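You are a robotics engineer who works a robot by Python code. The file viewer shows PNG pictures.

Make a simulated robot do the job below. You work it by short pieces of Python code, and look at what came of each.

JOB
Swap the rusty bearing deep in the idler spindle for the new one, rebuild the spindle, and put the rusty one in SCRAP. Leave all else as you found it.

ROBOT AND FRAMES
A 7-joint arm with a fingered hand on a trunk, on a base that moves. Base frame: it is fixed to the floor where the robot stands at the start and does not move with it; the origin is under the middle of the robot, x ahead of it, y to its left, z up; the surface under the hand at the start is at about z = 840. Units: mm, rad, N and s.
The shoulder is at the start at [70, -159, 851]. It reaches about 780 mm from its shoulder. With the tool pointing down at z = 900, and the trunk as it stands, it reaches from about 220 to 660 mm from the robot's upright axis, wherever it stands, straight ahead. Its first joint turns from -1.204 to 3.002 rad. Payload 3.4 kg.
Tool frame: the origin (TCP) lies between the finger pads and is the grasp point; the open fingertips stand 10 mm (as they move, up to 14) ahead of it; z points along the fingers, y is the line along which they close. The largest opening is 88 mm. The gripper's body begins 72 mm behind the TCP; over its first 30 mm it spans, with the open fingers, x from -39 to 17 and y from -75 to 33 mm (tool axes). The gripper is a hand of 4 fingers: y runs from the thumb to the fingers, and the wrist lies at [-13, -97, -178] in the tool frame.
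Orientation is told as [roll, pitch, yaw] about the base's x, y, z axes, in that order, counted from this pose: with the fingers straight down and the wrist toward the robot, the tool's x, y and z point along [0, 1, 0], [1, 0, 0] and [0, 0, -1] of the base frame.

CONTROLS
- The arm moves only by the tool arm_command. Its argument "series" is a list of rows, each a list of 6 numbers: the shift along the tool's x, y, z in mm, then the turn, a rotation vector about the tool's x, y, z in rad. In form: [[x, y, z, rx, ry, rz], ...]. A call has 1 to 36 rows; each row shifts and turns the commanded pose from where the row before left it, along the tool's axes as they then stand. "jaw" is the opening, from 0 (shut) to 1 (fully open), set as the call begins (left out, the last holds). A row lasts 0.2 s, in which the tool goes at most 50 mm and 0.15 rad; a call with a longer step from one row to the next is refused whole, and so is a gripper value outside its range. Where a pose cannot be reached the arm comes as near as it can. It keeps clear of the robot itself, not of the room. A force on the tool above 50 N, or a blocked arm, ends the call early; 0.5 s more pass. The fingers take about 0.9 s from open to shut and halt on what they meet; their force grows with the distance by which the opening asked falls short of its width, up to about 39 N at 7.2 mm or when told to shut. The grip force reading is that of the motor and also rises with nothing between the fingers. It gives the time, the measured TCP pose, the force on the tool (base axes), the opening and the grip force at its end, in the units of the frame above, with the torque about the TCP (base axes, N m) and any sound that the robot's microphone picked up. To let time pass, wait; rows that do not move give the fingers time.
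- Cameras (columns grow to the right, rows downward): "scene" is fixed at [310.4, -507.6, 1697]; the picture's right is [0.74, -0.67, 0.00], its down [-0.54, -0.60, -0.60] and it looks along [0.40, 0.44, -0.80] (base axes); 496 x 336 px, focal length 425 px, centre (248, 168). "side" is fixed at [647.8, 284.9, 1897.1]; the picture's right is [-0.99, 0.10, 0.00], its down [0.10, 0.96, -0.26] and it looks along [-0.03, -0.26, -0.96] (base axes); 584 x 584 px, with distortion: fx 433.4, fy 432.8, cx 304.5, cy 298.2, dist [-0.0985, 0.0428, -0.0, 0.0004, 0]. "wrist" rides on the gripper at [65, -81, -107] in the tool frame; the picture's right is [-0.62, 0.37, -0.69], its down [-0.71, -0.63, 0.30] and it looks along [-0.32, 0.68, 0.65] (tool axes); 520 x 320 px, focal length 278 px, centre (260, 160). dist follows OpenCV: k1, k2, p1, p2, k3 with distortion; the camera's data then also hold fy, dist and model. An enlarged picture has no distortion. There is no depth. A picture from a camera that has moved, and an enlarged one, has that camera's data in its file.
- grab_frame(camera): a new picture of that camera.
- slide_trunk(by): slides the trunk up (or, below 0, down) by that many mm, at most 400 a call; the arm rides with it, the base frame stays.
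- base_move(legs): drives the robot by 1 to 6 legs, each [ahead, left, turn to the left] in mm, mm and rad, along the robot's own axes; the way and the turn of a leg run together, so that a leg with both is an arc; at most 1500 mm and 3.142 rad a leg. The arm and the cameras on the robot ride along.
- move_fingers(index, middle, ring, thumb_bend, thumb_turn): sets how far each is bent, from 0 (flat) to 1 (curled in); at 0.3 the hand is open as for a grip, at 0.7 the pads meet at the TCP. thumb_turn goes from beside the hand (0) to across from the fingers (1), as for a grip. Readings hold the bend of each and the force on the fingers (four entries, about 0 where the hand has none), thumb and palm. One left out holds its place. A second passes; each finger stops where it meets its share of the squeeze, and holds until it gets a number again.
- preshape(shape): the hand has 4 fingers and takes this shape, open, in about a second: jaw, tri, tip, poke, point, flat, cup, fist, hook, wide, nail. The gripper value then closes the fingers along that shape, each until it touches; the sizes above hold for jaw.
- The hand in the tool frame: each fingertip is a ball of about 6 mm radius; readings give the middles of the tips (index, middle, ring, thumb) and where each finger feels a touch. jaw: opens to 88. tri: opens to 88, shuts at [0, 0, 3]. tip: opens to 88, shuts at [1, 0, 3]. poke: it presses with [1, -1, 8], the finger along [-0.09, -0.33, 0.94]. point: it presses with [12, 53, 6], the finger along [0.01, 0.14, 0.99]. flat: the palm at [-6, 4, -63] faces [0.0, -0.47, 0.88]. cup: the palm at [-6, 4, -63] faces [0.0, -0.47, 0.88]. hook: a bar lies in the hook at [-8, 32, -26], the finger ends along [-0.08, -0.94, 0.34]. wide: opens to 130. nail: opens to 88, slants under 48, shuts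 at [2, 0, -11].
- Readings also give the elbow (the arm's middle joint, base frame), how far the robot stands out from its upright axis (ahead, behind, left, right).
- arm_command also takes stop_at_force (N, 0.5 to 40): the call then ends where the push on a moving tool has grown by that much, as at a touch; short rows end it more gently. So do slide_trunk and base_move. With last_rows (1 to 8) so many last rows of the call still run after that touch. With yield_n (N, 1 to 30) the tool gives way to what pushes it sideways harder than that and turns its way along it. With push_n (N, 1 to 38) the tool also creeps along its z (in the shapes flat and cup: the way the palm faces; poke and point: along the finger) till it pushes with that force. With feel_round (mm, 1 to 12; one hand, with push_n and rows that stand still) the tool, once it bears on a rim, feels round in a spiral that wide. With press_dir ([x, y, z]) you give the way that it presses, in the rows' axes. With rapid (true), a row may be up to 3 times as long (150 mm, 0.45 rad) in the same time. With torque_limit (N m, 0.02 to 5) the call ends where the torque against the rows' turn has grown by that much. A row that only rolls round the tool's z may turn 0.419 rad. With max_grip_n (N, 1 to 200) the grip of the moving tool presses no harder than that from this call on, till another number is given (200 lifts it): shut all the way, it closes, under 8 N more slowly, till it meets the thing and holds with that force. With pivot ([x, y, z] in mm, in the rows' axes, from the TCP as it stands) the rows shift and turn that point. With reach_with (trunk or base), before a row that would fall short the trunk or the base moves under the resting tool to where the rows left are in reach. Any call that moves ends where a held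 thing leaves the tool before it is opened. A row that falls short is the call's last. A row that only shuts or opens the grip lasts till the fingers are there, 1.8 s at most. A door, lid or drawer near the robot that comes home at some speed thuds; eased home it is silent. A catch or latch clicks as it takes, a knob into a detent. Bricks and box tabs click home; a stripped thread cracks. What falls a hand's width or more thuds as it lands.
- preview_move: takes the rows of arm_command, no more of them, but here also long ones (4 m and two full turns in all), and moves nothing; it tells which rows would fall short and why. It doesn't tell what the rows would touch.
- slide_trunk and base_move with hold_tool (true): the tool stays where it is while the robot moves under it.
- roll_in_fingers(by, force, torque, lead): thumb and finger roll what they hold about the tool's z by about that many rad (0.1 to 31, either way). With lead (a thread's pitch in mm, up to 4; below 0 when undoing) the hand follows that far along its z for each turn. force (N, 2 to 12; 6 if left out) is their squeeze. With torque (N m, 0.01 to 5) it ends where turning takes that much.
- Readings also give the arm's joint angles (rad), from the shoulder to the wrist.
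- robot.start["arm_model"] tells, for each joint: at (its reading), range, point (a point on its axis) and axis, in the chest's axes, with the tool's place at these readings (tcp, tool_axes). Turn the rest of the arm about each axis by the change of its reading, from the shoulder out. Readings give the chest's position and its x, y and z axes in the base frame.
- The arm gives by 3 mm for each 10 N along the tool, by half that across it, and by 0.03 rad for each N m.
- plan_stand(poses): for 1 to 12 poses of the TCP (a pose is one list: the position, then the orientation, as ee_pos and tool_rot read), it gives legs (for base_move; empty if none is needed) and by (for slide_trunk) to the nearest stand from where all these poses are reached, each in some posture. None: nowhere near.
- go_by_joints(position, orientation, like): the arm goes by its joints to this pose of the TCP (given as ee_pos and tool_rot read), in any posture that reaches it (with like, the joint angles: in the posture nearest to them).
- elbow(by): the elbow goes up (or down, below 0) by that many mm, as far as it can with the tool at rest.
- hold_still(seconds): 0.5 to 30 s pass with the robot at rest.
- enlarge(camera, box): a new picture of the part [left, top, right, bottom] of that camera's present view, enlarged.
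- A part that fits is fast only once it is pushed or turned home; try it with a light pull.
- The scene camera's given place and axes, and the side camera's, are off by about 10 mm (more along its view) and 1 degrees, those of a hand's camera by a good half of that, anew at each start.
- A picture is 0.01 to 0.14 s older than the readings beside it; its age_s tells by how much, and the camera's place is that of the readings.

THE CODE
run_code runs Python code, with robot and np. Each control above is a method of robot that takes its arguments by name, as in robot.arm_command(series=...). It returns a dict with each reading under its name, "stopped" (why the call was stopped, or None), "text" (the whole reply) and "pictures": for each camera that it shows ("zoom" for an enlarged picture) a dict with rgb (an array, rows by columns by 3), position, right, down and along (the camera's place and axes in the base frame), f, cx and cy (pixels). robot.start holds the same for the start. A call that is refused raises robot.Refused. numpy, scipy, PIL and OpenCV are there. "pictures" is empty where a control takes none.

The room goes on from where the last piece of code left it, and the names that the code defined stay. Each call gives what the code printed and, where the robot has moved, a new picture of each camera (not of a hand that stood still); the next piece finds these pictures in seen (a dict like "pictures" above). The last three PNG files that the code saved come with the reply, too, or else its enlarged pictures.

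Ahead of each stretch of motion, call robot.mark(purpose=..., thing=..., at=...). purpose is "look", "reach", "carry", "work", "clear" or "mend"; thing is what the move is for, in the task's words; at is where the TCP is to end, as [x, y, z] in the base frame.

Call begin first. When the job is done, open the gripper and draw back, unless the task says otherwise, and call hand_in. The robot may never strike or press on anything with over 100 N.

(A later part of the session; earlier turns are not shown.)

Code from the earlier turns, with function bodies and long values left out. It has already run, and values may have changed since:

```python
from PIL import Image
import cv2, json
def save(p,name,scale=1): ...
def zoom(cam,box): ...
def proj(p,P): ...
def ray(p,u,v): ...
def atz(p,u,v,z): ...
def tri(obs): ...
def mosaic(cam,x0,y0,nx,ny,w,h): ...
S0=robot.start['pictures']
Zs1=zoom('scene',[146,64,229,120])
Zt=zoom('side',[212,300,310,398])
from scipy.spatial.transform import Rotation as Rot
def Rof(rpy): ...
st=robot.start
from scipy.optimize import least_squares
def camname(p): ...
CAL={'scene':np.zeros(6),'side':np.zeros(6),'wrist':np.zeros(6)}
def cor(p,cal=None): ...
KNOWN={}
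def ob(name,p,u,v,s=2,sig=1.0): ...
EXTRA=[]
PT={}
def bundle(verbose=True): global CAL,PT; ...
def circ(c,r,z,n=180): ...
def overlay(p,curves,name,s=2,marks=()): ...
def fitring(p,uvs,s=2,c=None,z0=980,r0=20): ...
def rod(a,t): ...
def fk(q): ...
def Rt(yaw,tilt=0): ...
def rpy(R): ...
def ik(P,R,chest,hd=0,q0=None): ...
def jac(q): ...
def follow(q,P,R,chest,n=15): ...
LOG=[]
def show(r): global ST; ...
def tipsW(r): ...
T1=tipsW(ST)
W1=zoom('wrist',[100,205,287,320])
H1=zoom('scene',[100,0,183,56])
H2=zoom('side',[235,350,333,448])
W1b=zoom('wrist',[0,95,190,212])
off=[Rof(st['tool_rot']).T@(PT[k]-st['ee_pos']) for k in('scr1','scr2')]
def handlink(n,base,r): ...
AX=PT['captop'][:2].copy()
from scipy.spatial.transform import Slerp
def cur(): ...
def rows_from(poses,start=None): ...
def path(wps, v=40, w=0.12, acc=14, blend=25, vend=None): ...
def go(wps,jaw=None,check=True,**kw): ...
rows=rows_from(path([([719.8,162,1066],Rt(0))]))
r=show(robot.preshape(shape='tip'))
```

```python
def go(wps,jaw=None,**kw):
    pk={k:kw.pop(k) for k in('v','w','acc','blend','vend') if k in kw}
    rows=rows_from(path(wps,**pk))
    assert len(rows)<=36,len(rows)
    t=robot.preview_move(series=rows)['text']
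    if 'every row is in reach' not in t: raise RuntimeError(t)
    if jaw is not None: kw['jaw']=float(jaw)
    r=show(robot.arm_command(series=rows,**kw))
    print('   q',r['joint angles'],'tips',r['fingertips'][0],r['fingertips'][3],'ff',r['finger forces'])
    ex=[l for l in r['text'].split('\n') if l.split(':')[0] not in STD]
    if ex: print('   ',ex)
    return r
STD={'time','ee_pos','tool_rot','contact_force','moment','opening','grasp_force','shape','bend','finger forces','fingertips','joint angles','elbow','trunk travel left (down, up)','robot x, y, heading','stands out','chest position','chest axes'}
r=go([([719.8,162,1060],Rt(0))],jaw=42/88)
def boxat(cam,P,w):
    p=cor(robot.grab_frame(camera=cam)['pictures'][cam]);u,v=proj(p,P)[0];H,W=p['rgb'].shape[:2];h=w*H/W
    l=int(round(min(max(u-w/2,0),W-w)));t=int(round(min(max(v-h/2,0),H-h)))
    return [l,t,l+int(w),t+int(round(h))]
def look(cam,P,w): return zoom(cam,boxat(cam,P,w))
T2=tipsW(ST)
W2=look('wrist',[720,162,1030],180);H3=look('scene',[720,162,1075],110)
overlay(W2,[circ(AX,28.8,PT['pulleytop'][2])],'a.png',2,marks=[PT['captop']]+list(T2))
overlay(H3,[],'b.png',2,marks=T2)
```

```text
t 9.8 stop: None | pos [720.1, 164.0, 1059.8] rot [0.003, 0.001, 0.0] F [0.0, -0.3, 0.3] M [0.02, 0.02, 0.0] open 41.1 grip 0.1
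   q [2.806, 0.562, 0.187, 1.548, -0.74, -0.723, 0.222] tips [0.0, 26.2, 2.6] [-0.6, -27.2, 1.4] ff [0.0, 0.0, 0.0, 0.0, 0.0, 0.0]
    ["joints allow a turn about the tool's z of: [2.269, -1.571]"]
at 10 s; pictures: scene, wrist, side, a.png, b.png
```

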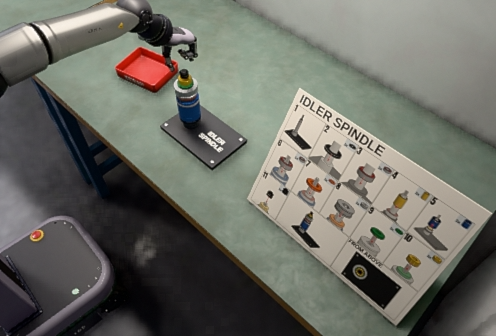

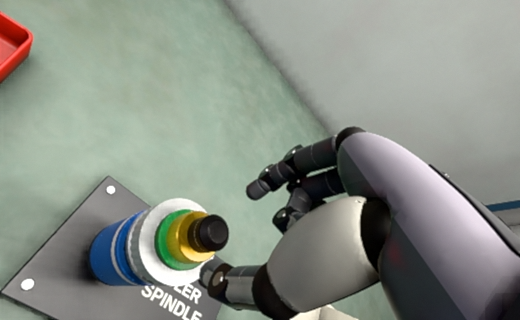

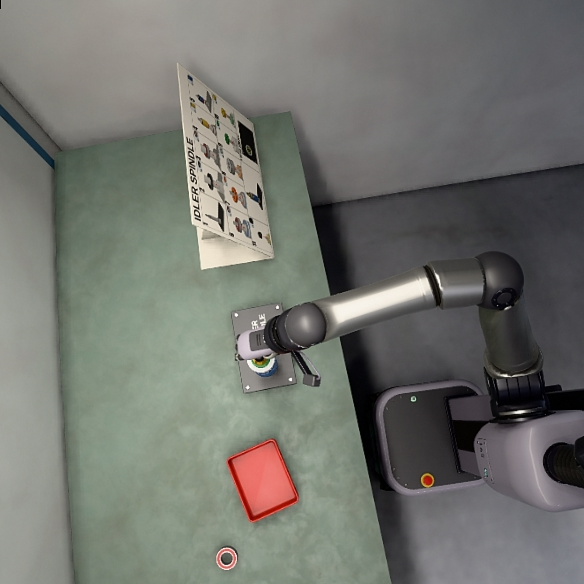

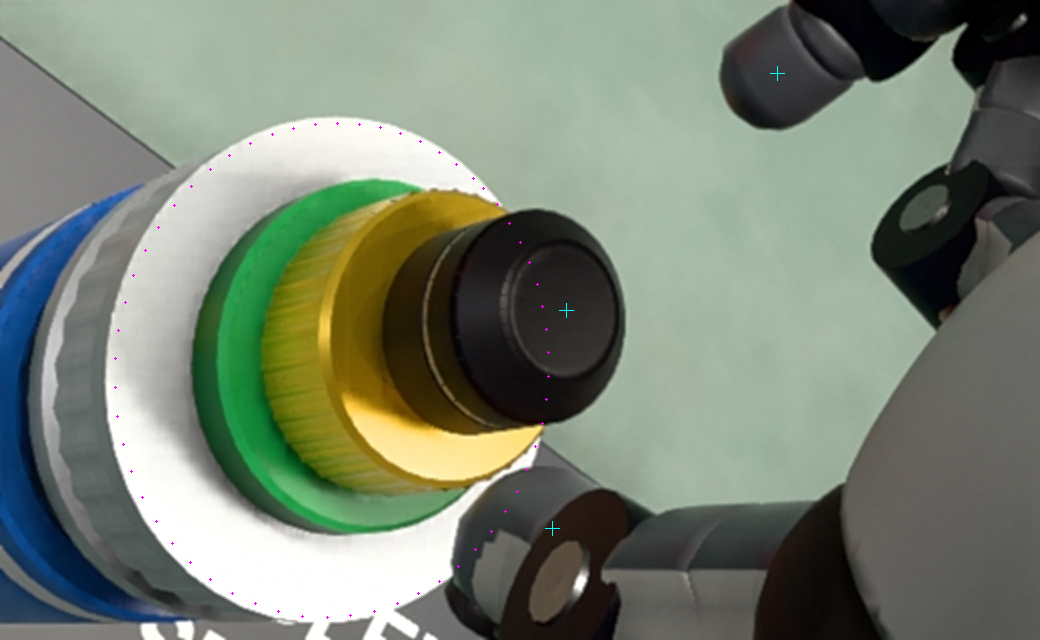

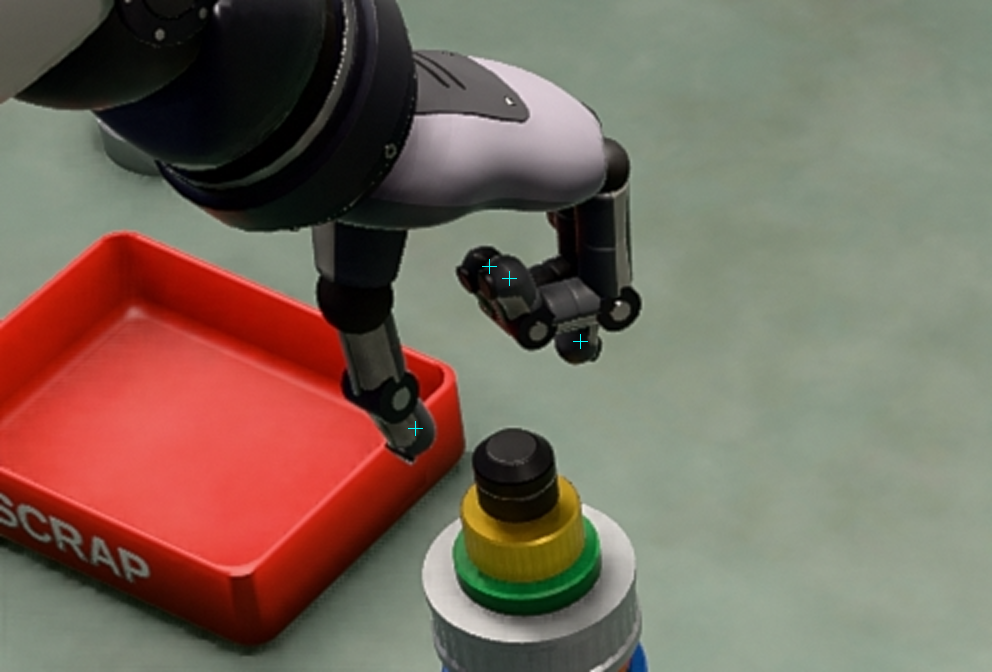

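```python
def toolpt(p,u,v,x,r=None,s=2):
    r=r or ST;P,R=np.array(r['ee_pos']),Rof(r['tool_rot']);o,d=ray(cor(p),u/s,v/s);o=R.T@(o-P);d=R.T@d
    return o+d*(x-o[0])/d[0]
print('mid DIP',toolpt(W2,925,207,0),'ring DIP',toolpt(H3,538,330,-28),'ring PIP',toolpt(H3,619,308,-29),'thumb IP',toolpt(W2,560,581,7),toolpt(H3,399,398,-8))
ob('captop',W2,563,310,sig=1.5)
for n,t in zip(['i2','m2','r2','t2'],T2): KNOWN[n]=(t,0.6)
ob('i2',W2,776,73,sig=2);ob('i2',H3,578,341,sig=2)
W2b=zoom('wrist',[0,165,252,320]);overlay(W2b,[],'a.png',2,marks=[PT[k] for k in('bNL','bFL','cFL')])
H4=look('scene',[720,162,1075],83);save(H4,'b.png',2)
W2c=look('wrist',[720,162,1085],130);save(W2c,'c.png',2)
```

```text
mid DIP [  0.     0.39 -29.38] ring DIP [-28.    -3.84 -34.01] ring PIP [-29.    20.12 -28.64] thumb IP [  7.   -37.01 -15.86] [ -8.   -34.41 -17.05]
at 10 s; pictures: a.png, b.png, c.png
```

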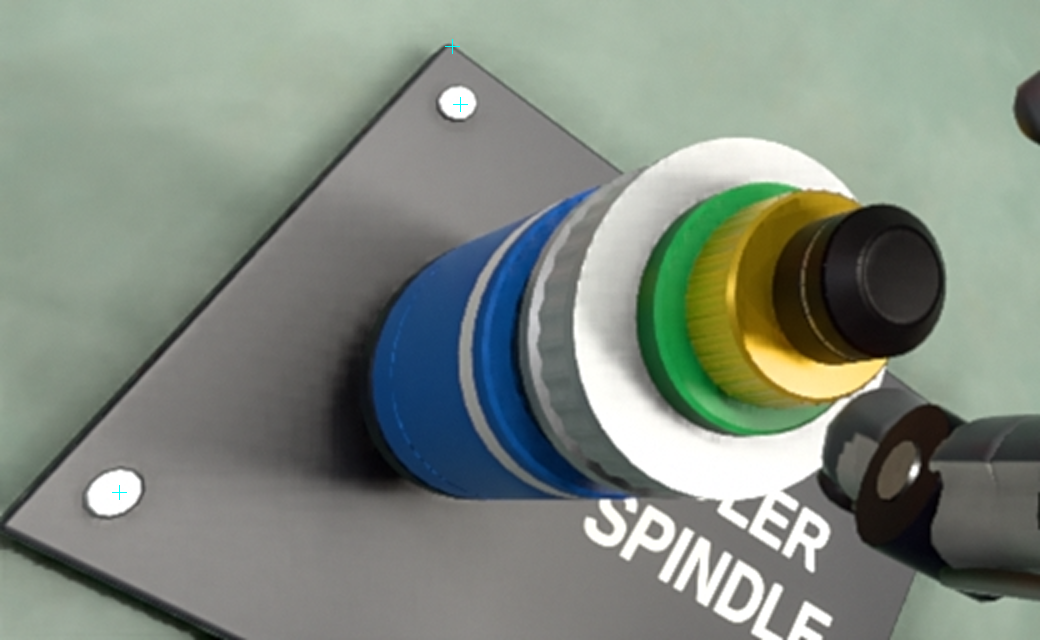

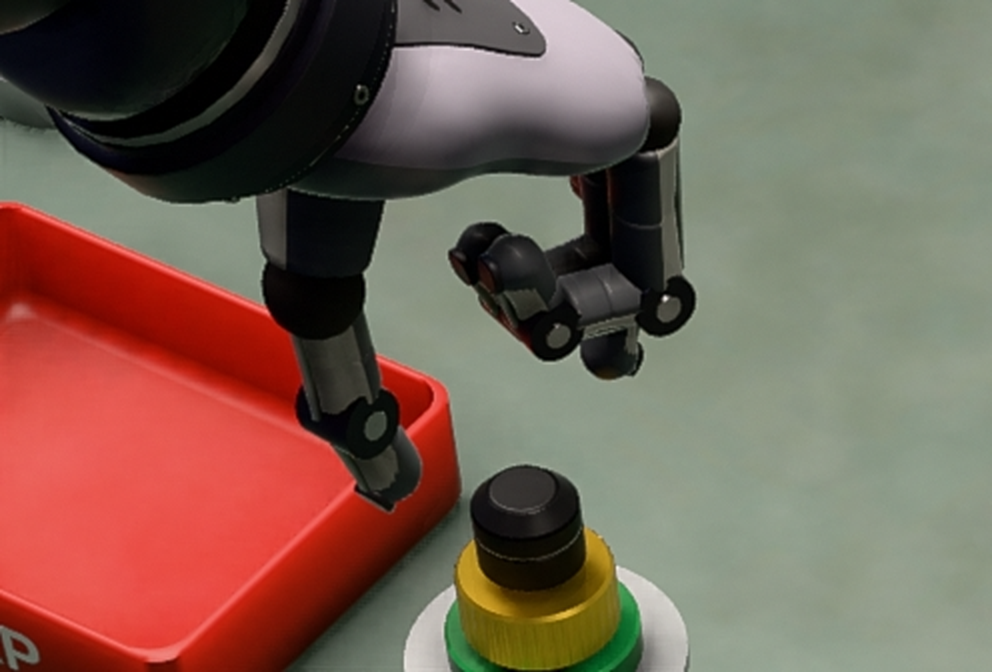

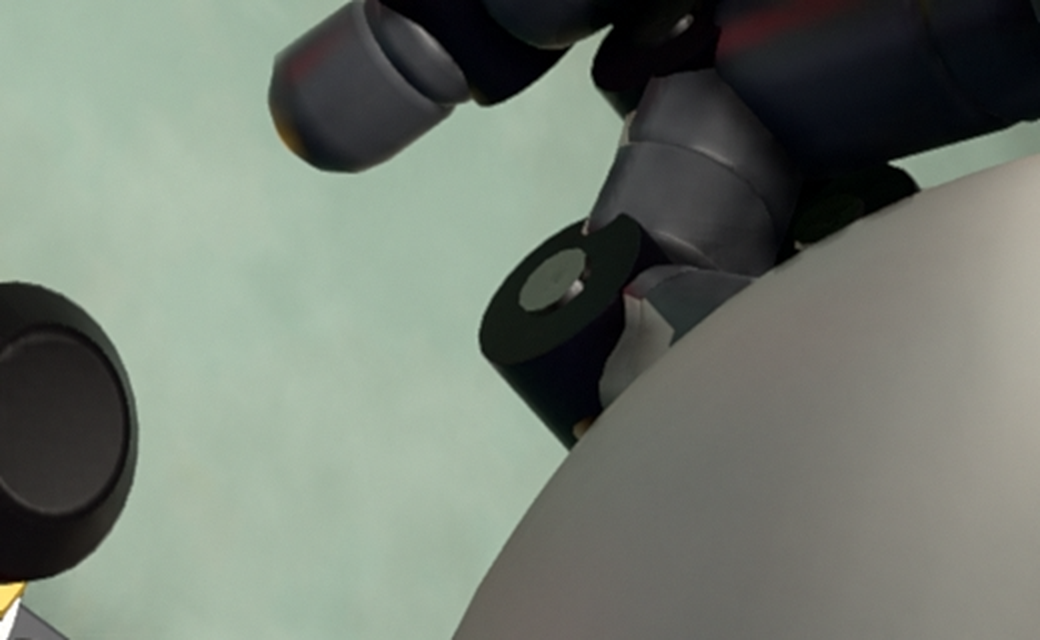

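```python
ob('bNL',W2b,114,492);ob('bFL',W2b,457,102)
def edge_refine(p,C,half=6,s=4,sign=None):
    # C: Nx3 curve; find strongest edge along the normal near the projected curve; returns uv and strength
    img=cv2.GaussianBlur(np.asarray(p['rgb']).astype(np.float32),(0,0),0.8)
    uv=proj(cor(p),C);t=np.gradient(uv,axis=0);n=np.c_[t[:,1],-t[:,0]];n/=np.linalg.norm(n,axis=1)[:,None]
    d=np.arange(-half,half+.01,1/s);out=[];w=[]
    for a,b in zip(uv,n):
        xy=(a+d[:,None]*b-0.5).astype(np.float32)
        v=cv2.remap(img,xy[None,:,0],xy[None,:,1],cv2.INTER_LINEAR,borderMode=cv2.BORDER_REPLICATE)[0]
        g=np.linalg.norm(np.gradient(v,axis=0),axis=1)*s
        g=np.convolve(g,np.ones(5)/5,'same');k=np.argmax(g);out.append(a+d[k]*b);w.append(g[k])
    return np.array(out),np.array(w)
def arc(c,r,z,a0,a1,n=50):
    a=np.radians(np.linspace(a0,a1,n));return np.c_[c[0]+r*np.cos(a),c[1]+r*np.sin(a),np.full(n,z)]
def backz(p,uv,z):
    q=cor(p);return np.array([atz(q,u,v,z) for u,v in uv])
def fitcircle(views,x0,free=(0,1,2,3)):
    # views: list of (pic,uv); x=(cx,cy,z,r)
    x0=np.array(x0,float);free=list(free)
    def f(y):
        x=x0.copy();x[free]=y
        return np.concatenate([np.linalg.norm(backz(p,uv,x[2])[:,:2]-x[:2],axis=1)-x[3] for p,uv in views])
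    s=least_squares(f,x0[free],loss='soft_l1',f_scale=0.15);x=x0.copy();x[free]=s.x
    return x,float(np.median(np.abs(s.fun)))
bundle(False);AX=PT['captop'][:2].copy();print(PT['captop'],PT['pulleytop'],PT['cNL'],CAL)
zp=PT['pulleytop'][2]
vw=[(W2,edge_refine(W2,arc(AX,29,zp,20,215),7)[0]),(Zs1,edge_refine(Zs1,arc(AX,29,zp,130,350),3)[0]),(Zt,edge_refine(Zt,arc(AX,29,zp,0,360),3)[0])]
print('pulley top',fitcircle(vw,[*AX,zp,29]))
for v in vw: print(fitcircle([v],[*AX,zp,29],(0,1,3)))
for n,uv,z0,r0 in [('cap shoulder',[(456,320),(535,209),(535,424),(625,318)],1034,11),('cap bot',[(384,330),(468,435),(432,240)],1017,11),('nut top',[(322,340),(440,191),(450,488),(360,442)],1016,16),('nut bot',[(262,360),(385,492),(300,250)],1003,16),('green top',[(217,360),(375,180),(380,523),(270,478)],1002,20),('green bot',[(192,365),(340,533),(240,490),(230,250)],995,20)]:
    print(n,*fitring(W2,uv,z0=z0,r0=r0))
```

```text
[ 720.03  162.1  1037.72] [719.98 162.21 994.46] [652.01 211.99 855.67] {'scene': array([  1.7 ,   1.18, -12.4 ,  -0.  ,   0.01,  -0.  ]), 'side': array([-0.86, -4.74, -5.44, -0.01,  0.01,  0.01]), 'wrist': array([ 6.31, -8.24, -4.05, -0.01,  0.  ,  0.  ])}
pulley top (array([719.89, 162.4 , 995.34,  29.06]), 0.10757535119946127)
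(array([720.2 , 161.99, 994.46,  29.36]), 0.024036023616989866)
(array([720.38, 163.01, 994.46,  28.86]), 0.06789786661497388)
(array([720.01, 162.18, 994.46,  29.04]), 0.036801021861816)
cap shoulder [  10.82 1034.39] 0.1581391275354207
cap bot [  10.92 1021.08] 0.04281045060126054
nut top [  16.   1017.47] 0.12273744032049727
nut bot [  15.81 1003.48] 0.14050806772968372
green top [  19.58 1001.98] 0.6020741697633447
green bot [ 19.78 994.87] 0.21878156083402445
at 10 s; pictures: none, as the robot has not moved
```

```python
AX=np.array([720.0,162.2])
robot.mark(purpose='reach',thing='black cap',at=[720.4,162.2,1030.5])
r=go([([720.4,162.2,1030.5],Rt(0))],v=14,acc=6)
```

```text
t 11.2 stop: None | pos [719.3, 162.2, 1030.6] rot [-0.003, -0.005, 0.002] F [1.2, 0.6, 0.1] M [-0.01, 0.02, 0.0] open 41.1 grip 0.0
   q [2.791, 0.56, 0.143, 1.614, -0.768, -0.625, 0.25] tips [0.0, 26.2, 2.6] [-0.6, -27.2, 1.4] ff [0.0, 0.0, 0.1, 0.1, 0.1, 0.0]
    ["joints allow a turn about the tool's z of: [2.269, -1.571]"]
at 11 s; pictures: scene, wrist, side
```

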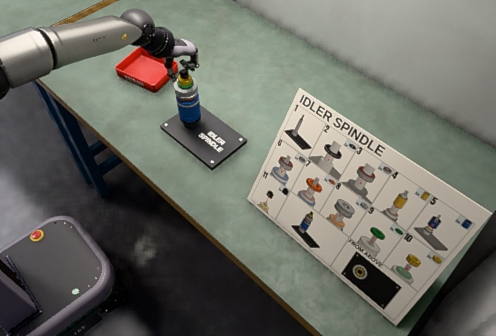

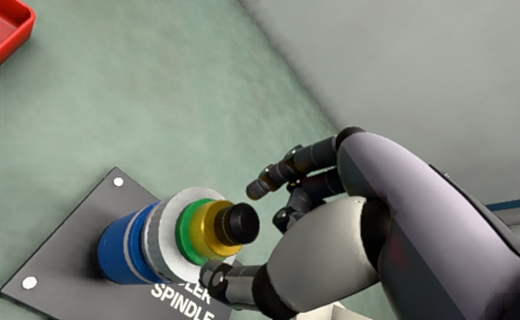

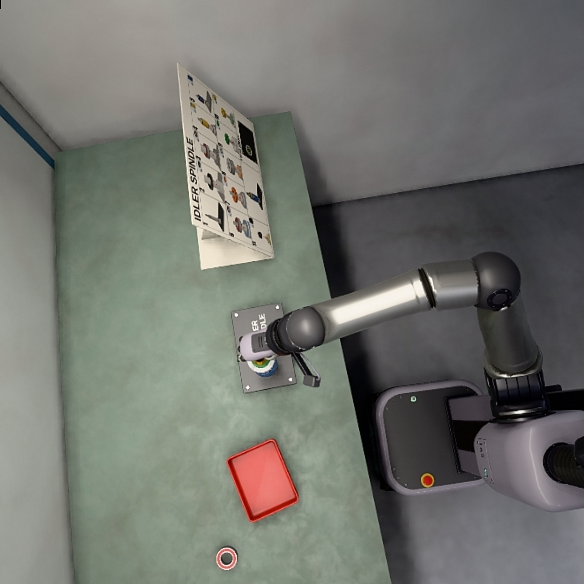

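```python
W3=look('wrist',[720,162,1025],130)
overlay(W3,[circ(AX,29.05,995.3),circ(AX,16,1017.5),circ(AX,10.9,1034.3)],'a.png',2,marks=[PT['captop']]+list(tipsW(ST)))
v=(W3,edge_refine(W3,arc(AX,29.05,995.3,20,215),7)[0]);print(fitcircle([v],[*AX,995.3,29.05],(0,1,2)))
print(robot.preview_move(series=[[0,0,0,0,0,0]])['text'],tipsW(ST))
def still(n=1): return [[0.,0,0,0,0,0]]*n
def grip(jaw,n=None,rows=1,**kw):
    if n: kw['max_grip_n']=n
    r=show(robot.arm_command(series=still(rows),jaw=float(jaw),**kw))
    print('   tips',r['fingertips'],'ff',r['finger forces'],[l for l in r['text'].split('\n') if l.split(':')[0] not in STD])
    return r
r=grip(0,15)
```

```text
(array([719.84, 162.64, 996.76,  29.05]), 0.39621795715177477)
every row is in reach
fingertips at the last pose, as now bent (base frame): [[746.0, 161.0, 1027.0], [717.0, 155.0, 1070.0], [714.0, 141.0, 1077.0], [692.0, 161.0, 1028.0]] [[ 745.51  162.24 1028.13]
 [ 716.71  155.12 1071.01]
 [ 713.21  140.93 1077.63]
 [ 692.11  161.54 1029.07]]
t 13.1 stop: None | pos [719.7, 161.7, 1030.2] rot [-0.003, -0.005, 0.0] F [1.5, -1.4, 0.6] M [0.0, -0.05, -0.04] open 18.3 grip 15.1
   tips [[1.5, 15.6, 3.6], [-7.4, -3.5, -41.9], [-21.2, -5.4, -49.0], [0.4, -13.9, 1.7]] ff [14.7, 0.0, 0.1, 0.1, 13.4, 0.1] ['mean force: [0.61, -0.09, 0.07]', 'touch: [[1.0, 12.0, 3.7], -, -, [0.4, -9.4, 1.8]]', "joints allow a turn about the tool's z of: [2.269, -1.571]"]
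at 13 s; pictures: scene, wrist, side, a.png
```

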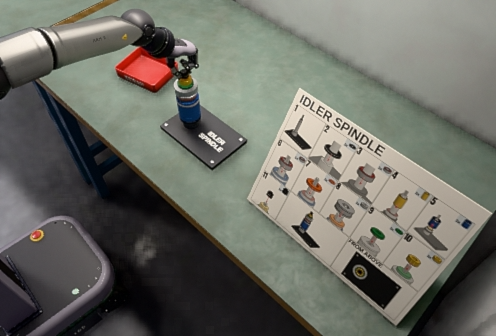

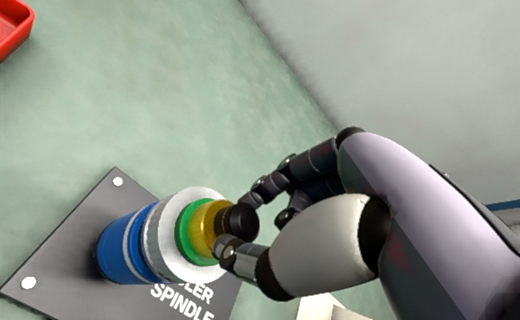

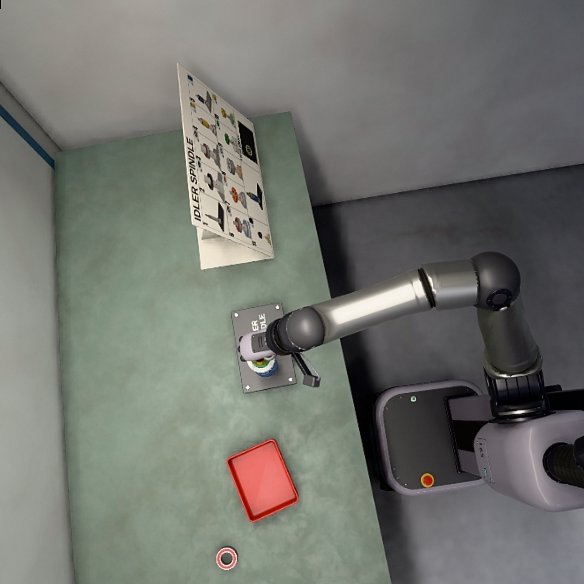

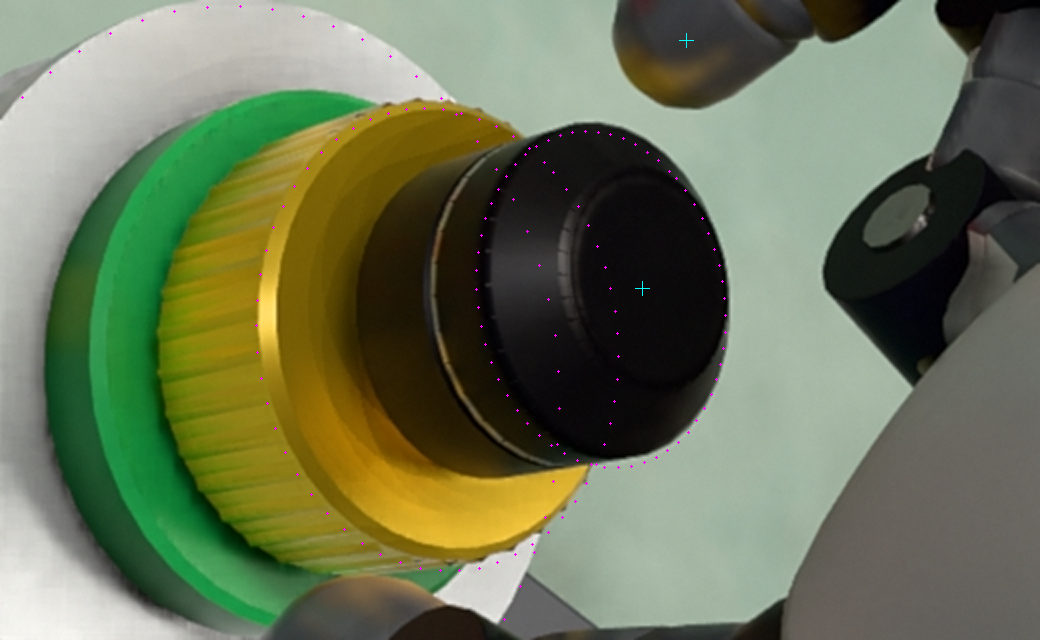

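```python
REC={}
REC['cap_shaft']=LOG[-1]
def rel(d,n=1,**kw):
    p,R=cur();row=[float(x) for x in R.T@np.array(d,float)/n]+[0.,0,0]
    r=show(robot.arm_command(series=[row]*n,**kw))
    print('   tips',r['fingertips'][0],r['fingertips'][3],'ff',r['finger forces'],[l for l in r['text'].split('\n') if l.split(':')[0] not in STD and 'joints allow' not in l])
    return r
robot.mark(purpose='work',thing='black cap: pull it off',at=[720,162,1050])
r=rel([0,0,20],8,stop_at_force=14)
save(look('wrist',[720,162,1030],130),'a.png',2);save(look('scene',[720,162,1035],83),'b.png',2)
```

```text
t 15.1 stop: None | pos [720.1, 161.5, 1050.6] rot [-0.003, -0.005, 0.002] F [0.7, 0.0, -0.3] M [0.03, -0.03, 0.0] open 14.9 grip 15.1
   tips [2.0, 14.3, 3.9] [-1.7, -13.8, 1.2] ff [13.8, 0.0, 0.0, 0.1, 13.5, 0.1] ['touch: [[1.6, 10.8, 3.3], -, -, [-0.1, -11.7, 2.2]]', 'heard: pop']
at 15 s; pictures: scene, wrist, side, a.png, b.png
```

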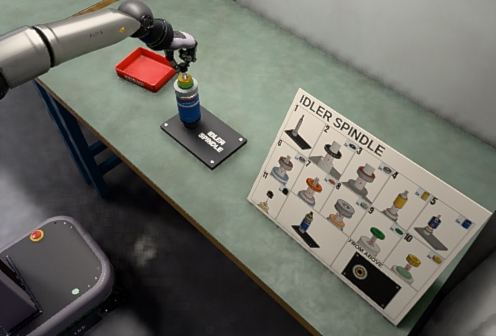

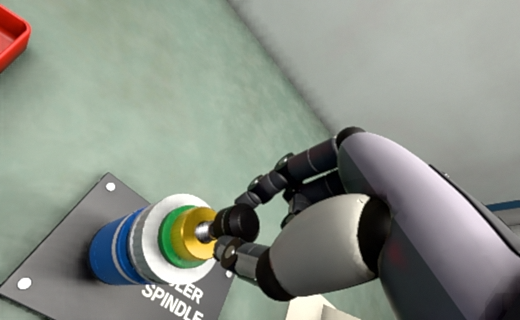

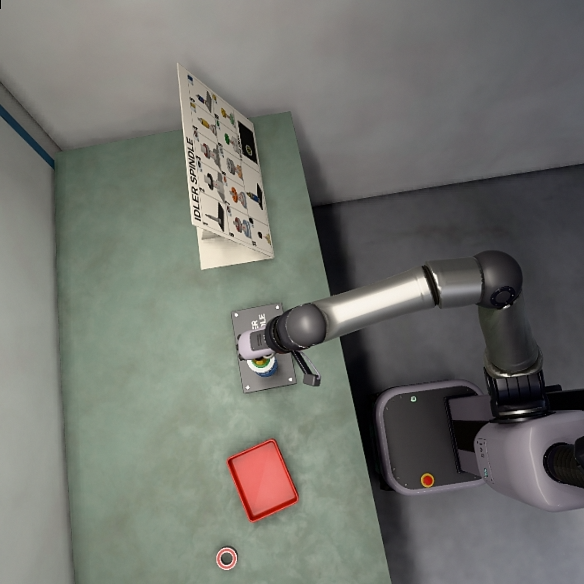

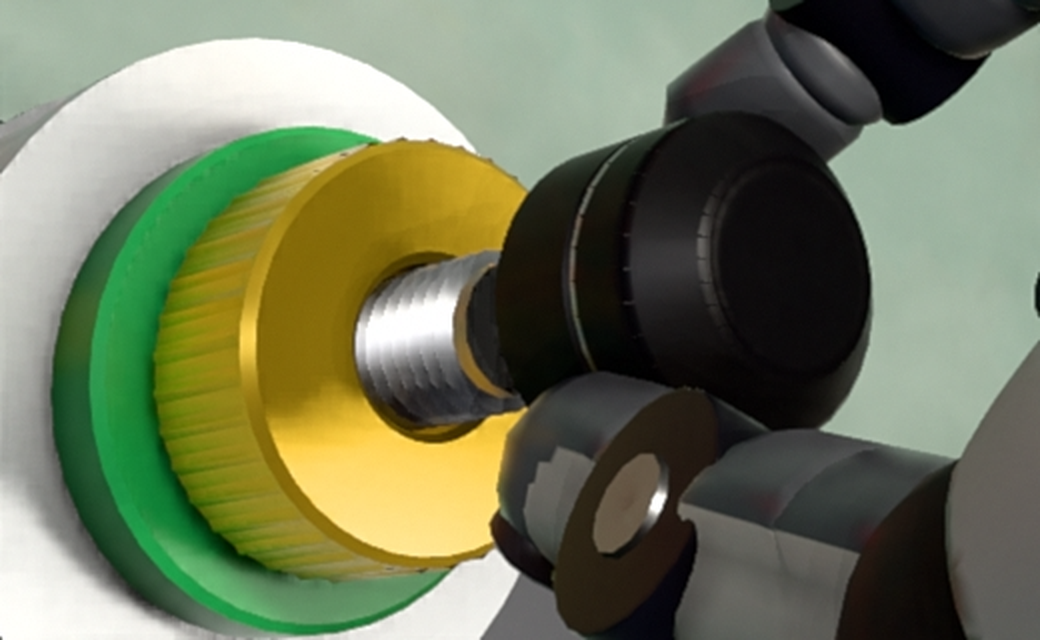

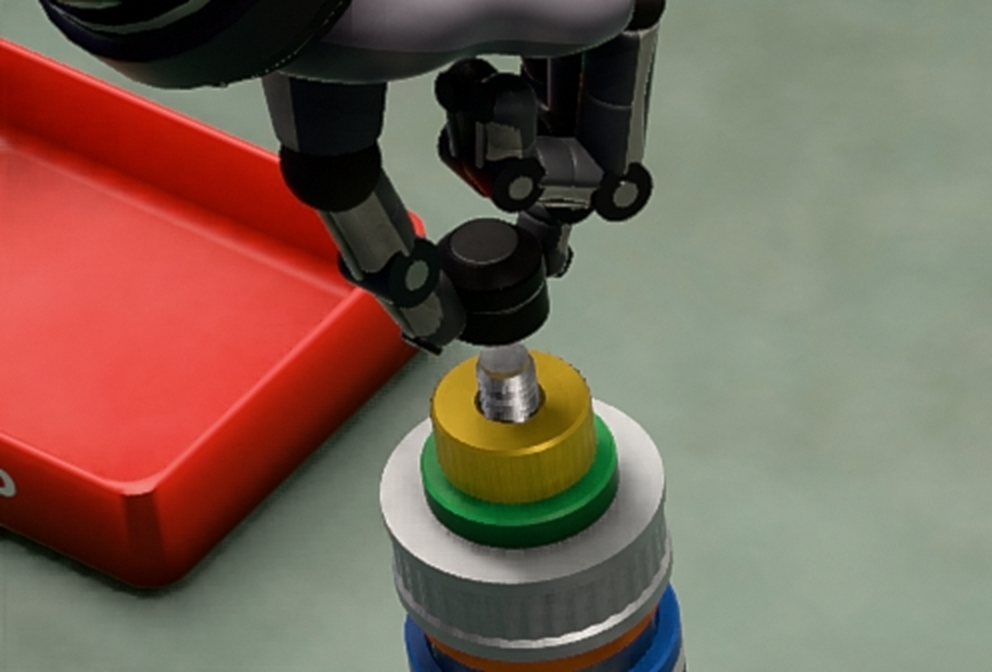

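```python
q=cor(S0['side']);print([atz(q,u,v,843) for u,v in [(290,112),(389,583)]])
SP={'cap':[605,40],'nut':[603,105],'green':[600,172]}
robot.mark(purpose='carry',thing='black cap to the bench',at=[605,40,853])
r=go([([720,161.5,1066],Rt(0)),([640,80,1050],None),([605,40,930],None),([605,40,862],None)],v=45,acc=14,blend=45,vend=5)
r=rel([0,0,-16],8,stop_at_force=3)
save(look('wrist',ST['ee_pos'],130),'a.png',2);save(look('scene',ST['ee_pos'],83),'b.png',2)
```

```text
[array([ 584.36, -561.19,  843.  ]), array([497.7, 678.2, 843. ])]
t 17.9 stop: None | pos [604.5, 41.0, 863.9] rot [-0.004, 0.004, 0.0] F [-0.4, 0.3, 0.0] M [0.02, -0.03, 0.01] open 16.5 grip 14.8
   q [2.548, 1.813, 0.684, 1.951, -1.885, -1.093, 0.25] tips [2.0, 14.3, 3.9] [2.8, -13.2, 1.9] ff [14.8, 0.1, 0.0, 0.1, 14.4, 0.1]
    ['touch: [[2.7, 10.3, 3.1], -, -, [2.9, -10.4, 2.1]]', "joints allow a turn about the tool's z of: [3.84, -2.967]"]
t 20.2 stop: stopped in row 8: the force on the tool changed by as much as was asked; the commanded pose now lies on the row's line, as far along as the tool got | pos [603.5, 39.1, 850.5] rot [-0.004, 0.004, 0.0] F [0.3, 0.2, 1.8] M [0.03, -0.05, -0.03] open 15.9 grip 14.8
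   tips [2.1, 13.3, 2.7] [2.2, -14.3, 1.7] ff [15.0, 0.1, 0.0, 0.1, 13.6, 0.0] ['touch: [[2.9, 11.1, 2.1], -, -, [2.5, -10.9, 1.4]]', "stopped in row 8: the force on the tool changed by as much as was asked; the commanded pose now lies on the row's line, as far along as the tool got"]
at 20 s; pictures: scene, wrist, side, a.png, b.png
```

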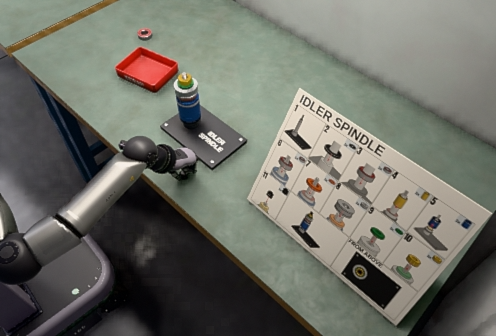

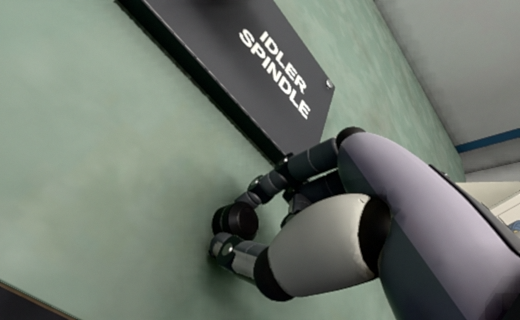

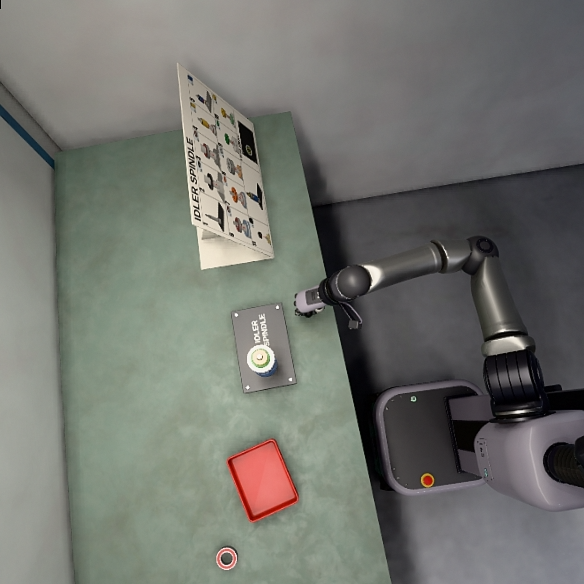

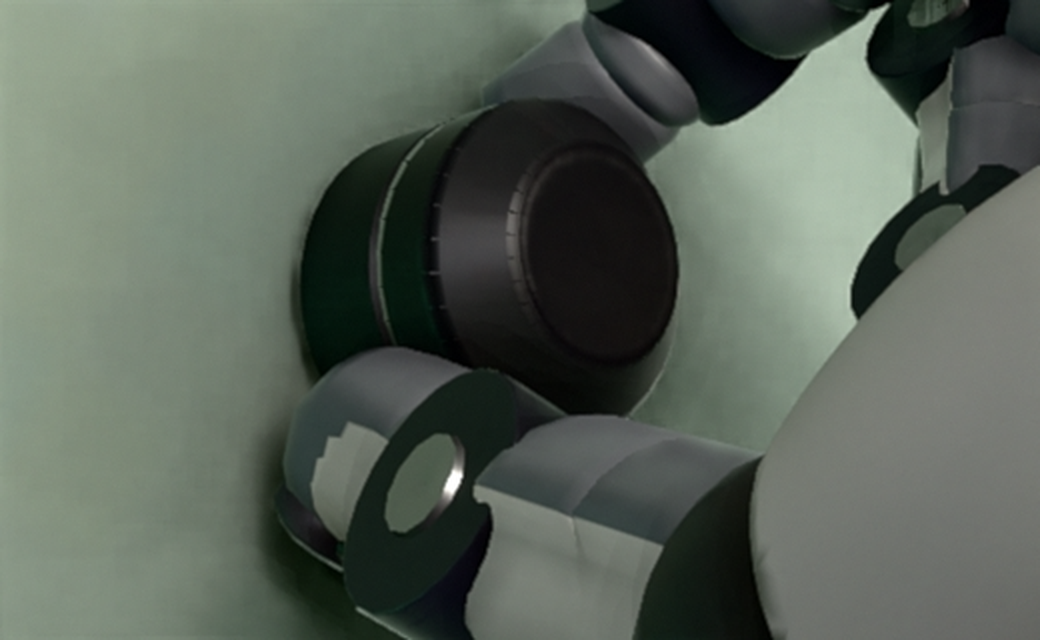

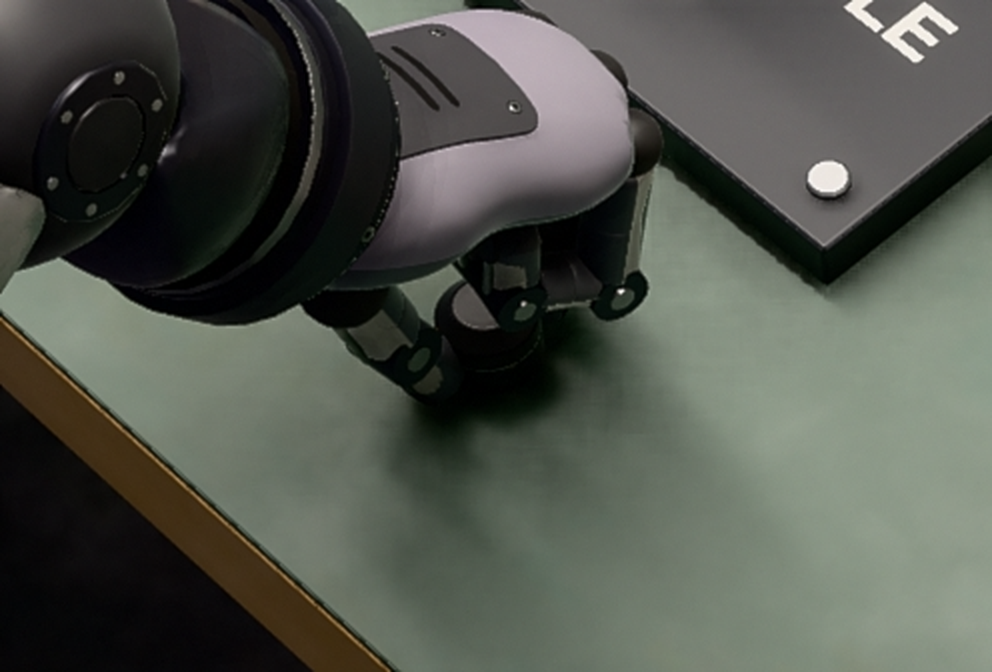

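```python
REC['cap_table']=LOG[-1]
KEY='fingertips at the last pose, as now bent (base frame)'
def cmdpose():
    f=lambda d:np.array(robot.preview_move(series=[list(map(float,d))+[0,0,0]])[KEY],float)
    tips=np.array(ST['fingertips']);A=[];B=[]
    for d in ([0,0,0],[0.3,0.3,-120.3],[100.6,0.6,-0.6],[0.5,-100.5,-0.2]):
        A.append(tips+np.array(d));B.append(f(d))
    A=np.vstack(A);B=np.vstack(B);ca,cb=A.mean(0),B.mean(0)
    R=Rot.align_vectors(B-cb,A-ca)[0].as_matrix();p=cb-R@ca
    return p,R,np.abs(A@R.T+p-B).max()
p,R,e=cmdpose();print(p,rpy(R)*1000,e)
def cur():
    p,R,e=cmdpose()
    if e>1.5 or np.linalg.norm(p-ST['ee_pos'])>8: print('cmdpose odd',p,e);return np.array(ST['ee_pos'],float),Rof(ST['tool_rot'])
    return p,R
def path(wps,start,v=40,w=0.12,acc=14,blend=25,vend=None):
    p,R=start;Ps=[p];Rs=[R]
    for P,Rn in wps:
        Ps.append(np.array(P,float));Rs.append(Rs[-1] if Rn is None else Rn)
    L=[max(np.linalg.norm(Ps[i+1]-Ps[i]),np.linalg.norm(Rot.from_matrix(Rs[i].T@Rs[i+1]).as_rotvec())*v/w,1e-3) for i in range(len(wps))]
    S=np.r_[0,np.cumsum(L)];sl=Slerp(S,Rot.from_matrix(Rs));Ps=np.array(Ps)
    lin=lambda s:np.array([np.interp(s,S,Ps[:,k]) for k in range(3)])
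    def at(s):
        for i in range(1,len(S)-1):
            b=min(blend,L[i-1]/2,L[i]/2)
            if b>0 and abs(s-S[i])<b:
                t=(s-S[i]+b)/(2*b);return (1-t)**2*lin(S[i]-b)+2*t*(1-t)*Ps[i]+t*t*lin(S[i]+b)
        return lin(s)
    tot=S[-1];n=1
    while True:
        sp=np.array([min(v,acc*(k+.7),(vend or acc*.6)+acc*(n-1-k)) for k in range(n)])
        if sp.sum()>=tot: break
        n+=1
    ss=np.minimum(np.cumsum(sp)*tot/sp.sum(),tot)
    return [(at(s),sl(s).as_matrix()) for s in ss]
def brief(r): print('   q',r['joint angles'],'tips',r['fingertips'][0],r['fingertips'][3],'ff',r['finger forces'],[l for l in r['text'].split('\n') if l.split(':')[0] not in STD and 'joints allow' not in l and not l.startswith('stopped')])
def go(wps,jaw=None,pre=0,post=0,**kw):
    pk={k:kw.pop(k) for k in('v','w','acc','blend','vend') if k in kw}
    s=cur();rows=still(pre)+rows_from(path(wps,s,**pk),s)+still(post)
    assert len(rows)<=36,len(rows)
    t=robot.preview_move(series=rows)['text']
    if 'every row is in reach' not in t: raise RuntimeError(t)
    if jaw is not None: kw['jaw']=float(jaw)
    r=show(robot.arm_command(series=rows,**kw));brief(r)
    return r
robot.mark(purpose='clear',thing='black cap',at=[603.5,39,851])
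r=grip(46/88)
Wc=look('wrist',ST['ee_pos'],130);save(Wc,'c.png',2)
robot.mark(purpose='reach',thing='yellow knurled nut',at=[720,162.2,1013])
r=go([([603.5,39.5,930],Rt(0)),([650,90,1060],None),([720.2,162.2,1066],None),([720.2,162.2,1040],None)],v=45,blend=40,vend=5)
W4=look('wrist',[720,162,1018],130)
overlay(W4,[circ(AX,29.05,995.3),circ(AX,16,1017.5)],'a.png',2,marks=list(tipsW(ST)))
H5=look('scene',[720,162,1020],83);save(H5,'b.png',2)
```

```text
[604.69  39.46 849.51] [-4.41  0.11  1.21] 0.8973581348037989
t 22.2 stop: None | pos [603.7, 40.1, 850.3] rot [-0.004, 0.004, 0.0] F [0.0, -0.2, 0.2] M [0.03, -0.01, 0.01] open 30.7 grip 0.1
   tips [[1.7, 16.5, 1.8], [-6.4, -3.1, -41.9], [-20.9, -5.5, -48.5], [1.4, -14.2, 1.0]] ff [3.1, 0.0, 0.0, 0.0, 2.9, 0.0] ['mean force: [-0.09, -0.17, 1.18]', 'touch: [[1.0, 12.1, 0.9], -, -, [0.8, -10.4, 1.4]]', "joints allow a turn about the tool's z of: [3.84, -2.967]"]
cmdpose odd [603.9   38.29 848.39] 13.29501447071516
t 25.5 stop: None | pos [720.5, 161.5, 1040.2] rot [0.002, 0.004, 0.002] F [-0.3, 0.6, 0.0] M [-0.03, 0.01, -0.03] open 45.8 grip 0.2
   q [2.464, 0.988, 0.864, 1.585, -1.422, -1.077, 0.511] tips [0.2, 29.2, 3.4] [0.3, -29.3, 2.6] ff [0.1, 0.0, 0.0, 0.1, 0.0, 0.1] []
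at 25 s; pictures: scene, wrist, side, c.png, a.png, b.png
```

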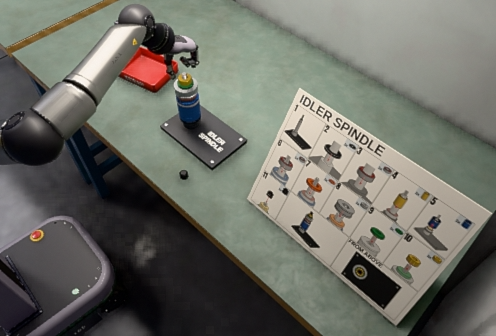

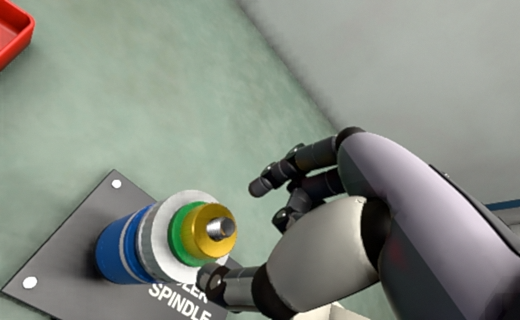

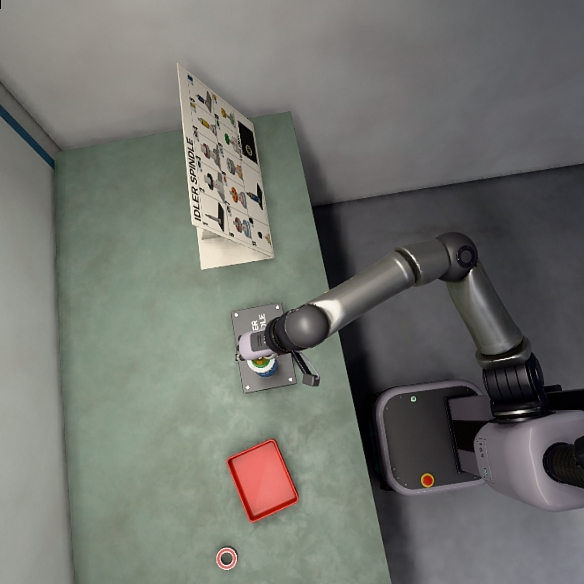

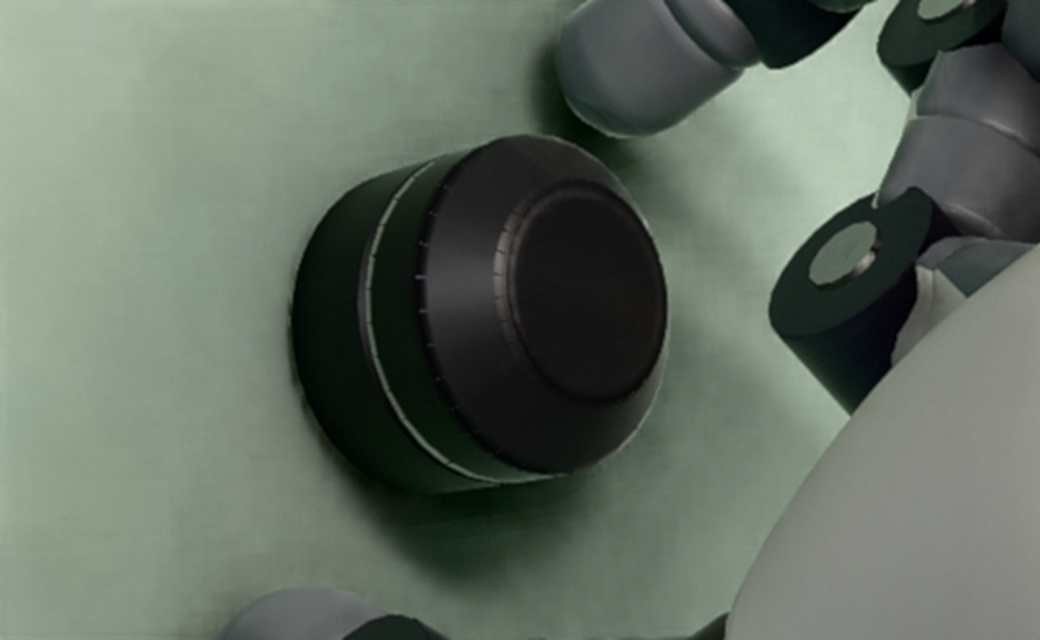

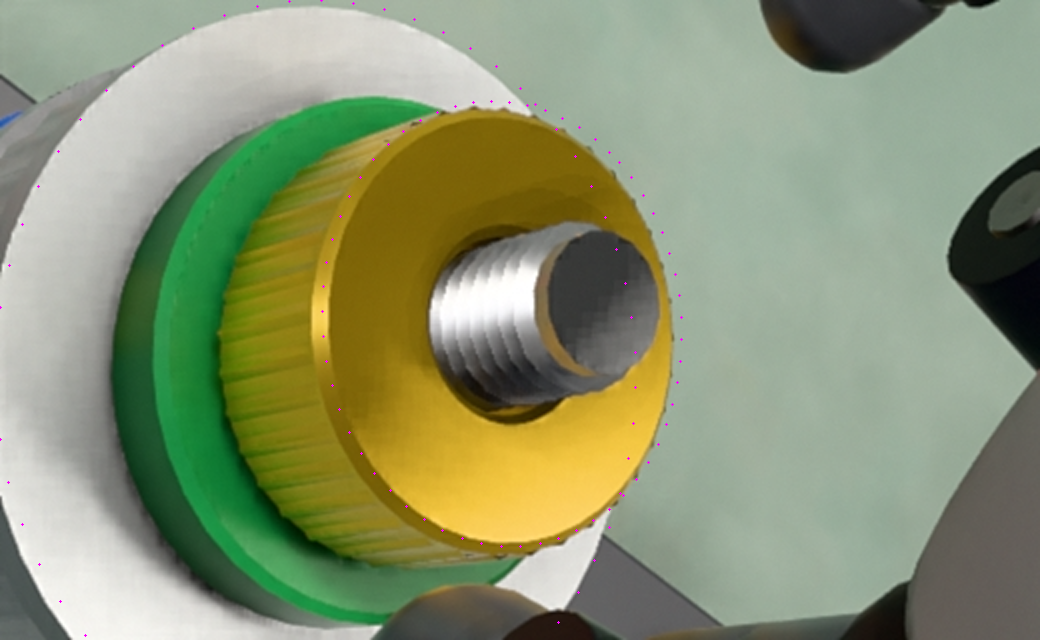

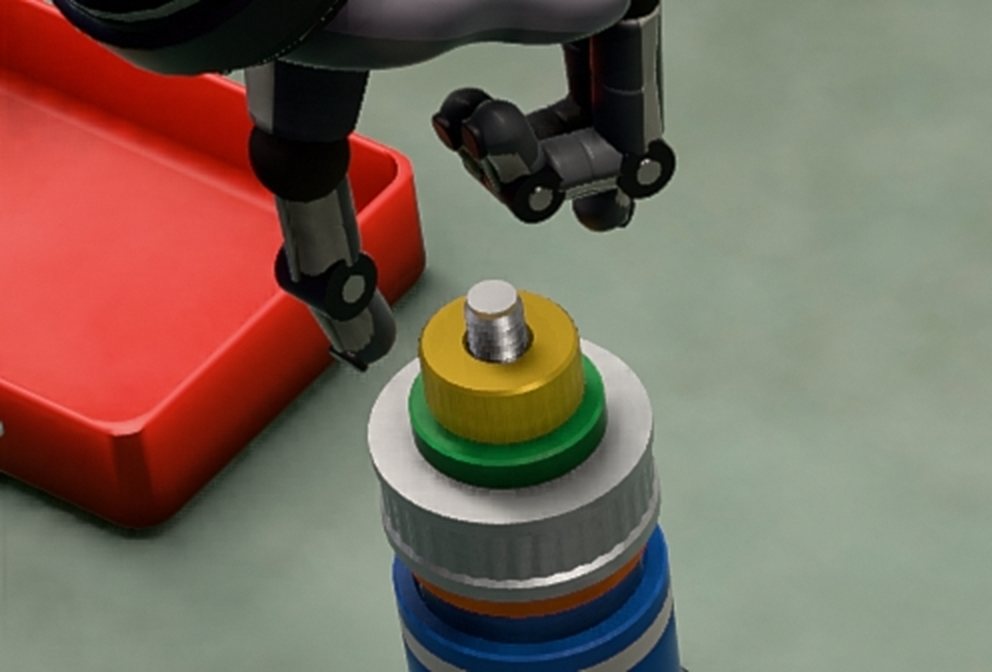

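```python
X,e=tri([(cor(W4),603/2,302/2),(cor(H5),492/2,297/2)]);print(X,e)
Wt=look('wrist',[720,162,1024],60)
q=cor(Wt);print(q['f'])
img=np.asarray(Wt['rgb']).astype(np.float32).mean(2)
c=atz(cor(W4),603/2,302/2,X[2]);print(c)
zs=np.arange(1012,1032,0.1);an=np.radians(np.arange(50,220,0.5))
G=np.array([[c[0]+6*np.cos(a),c[1]+6*np.sin(a),z] for z in zs[::-1] for a in an])
uv=proj(q,G).reshape(len(zs),len(an),2).astype(np.float32)
U=cv2.remap(img,uv[...,0]-.5,uv[...,1]-.5,cv2.INTER_CUBIC)
D=U-cv2.GaussianBlur(U,(0,0),8)
Image.fromarray(np.hstack([np.clip(U,0,255),np.clip(128+5*D,0,255)]).astype(np.uint8)).resize((1360,400)).save('a.png');save(Wt,'b.png',2)
sub=D[(zs[::-1]>1018)&(zs[::-1]<1028)];F=np.abs(np.fft.rfft(sub*np.hanning(len(sub))[:,None],2048,axis=0)).sum(1);fr=np.fft.rfftfreq(2048,0.1);m=(fr>0.3)&(fr<1.5);print('pitch',1/fr[m][F[m].argmax()])
print('cap at',atz(cor(Wc),588/2,290/2,858.7))
```

```text
[ 719.64  162.15 1028.87] [0.3561828648402838, 0.35618286484060213]
2407.4
[ 719.22  162.25 1028.87]
pitch 1.7655172413793103
cap at [603.34  41.76 858.7 ]
at 25 s; pictures: a.png, b.png
```

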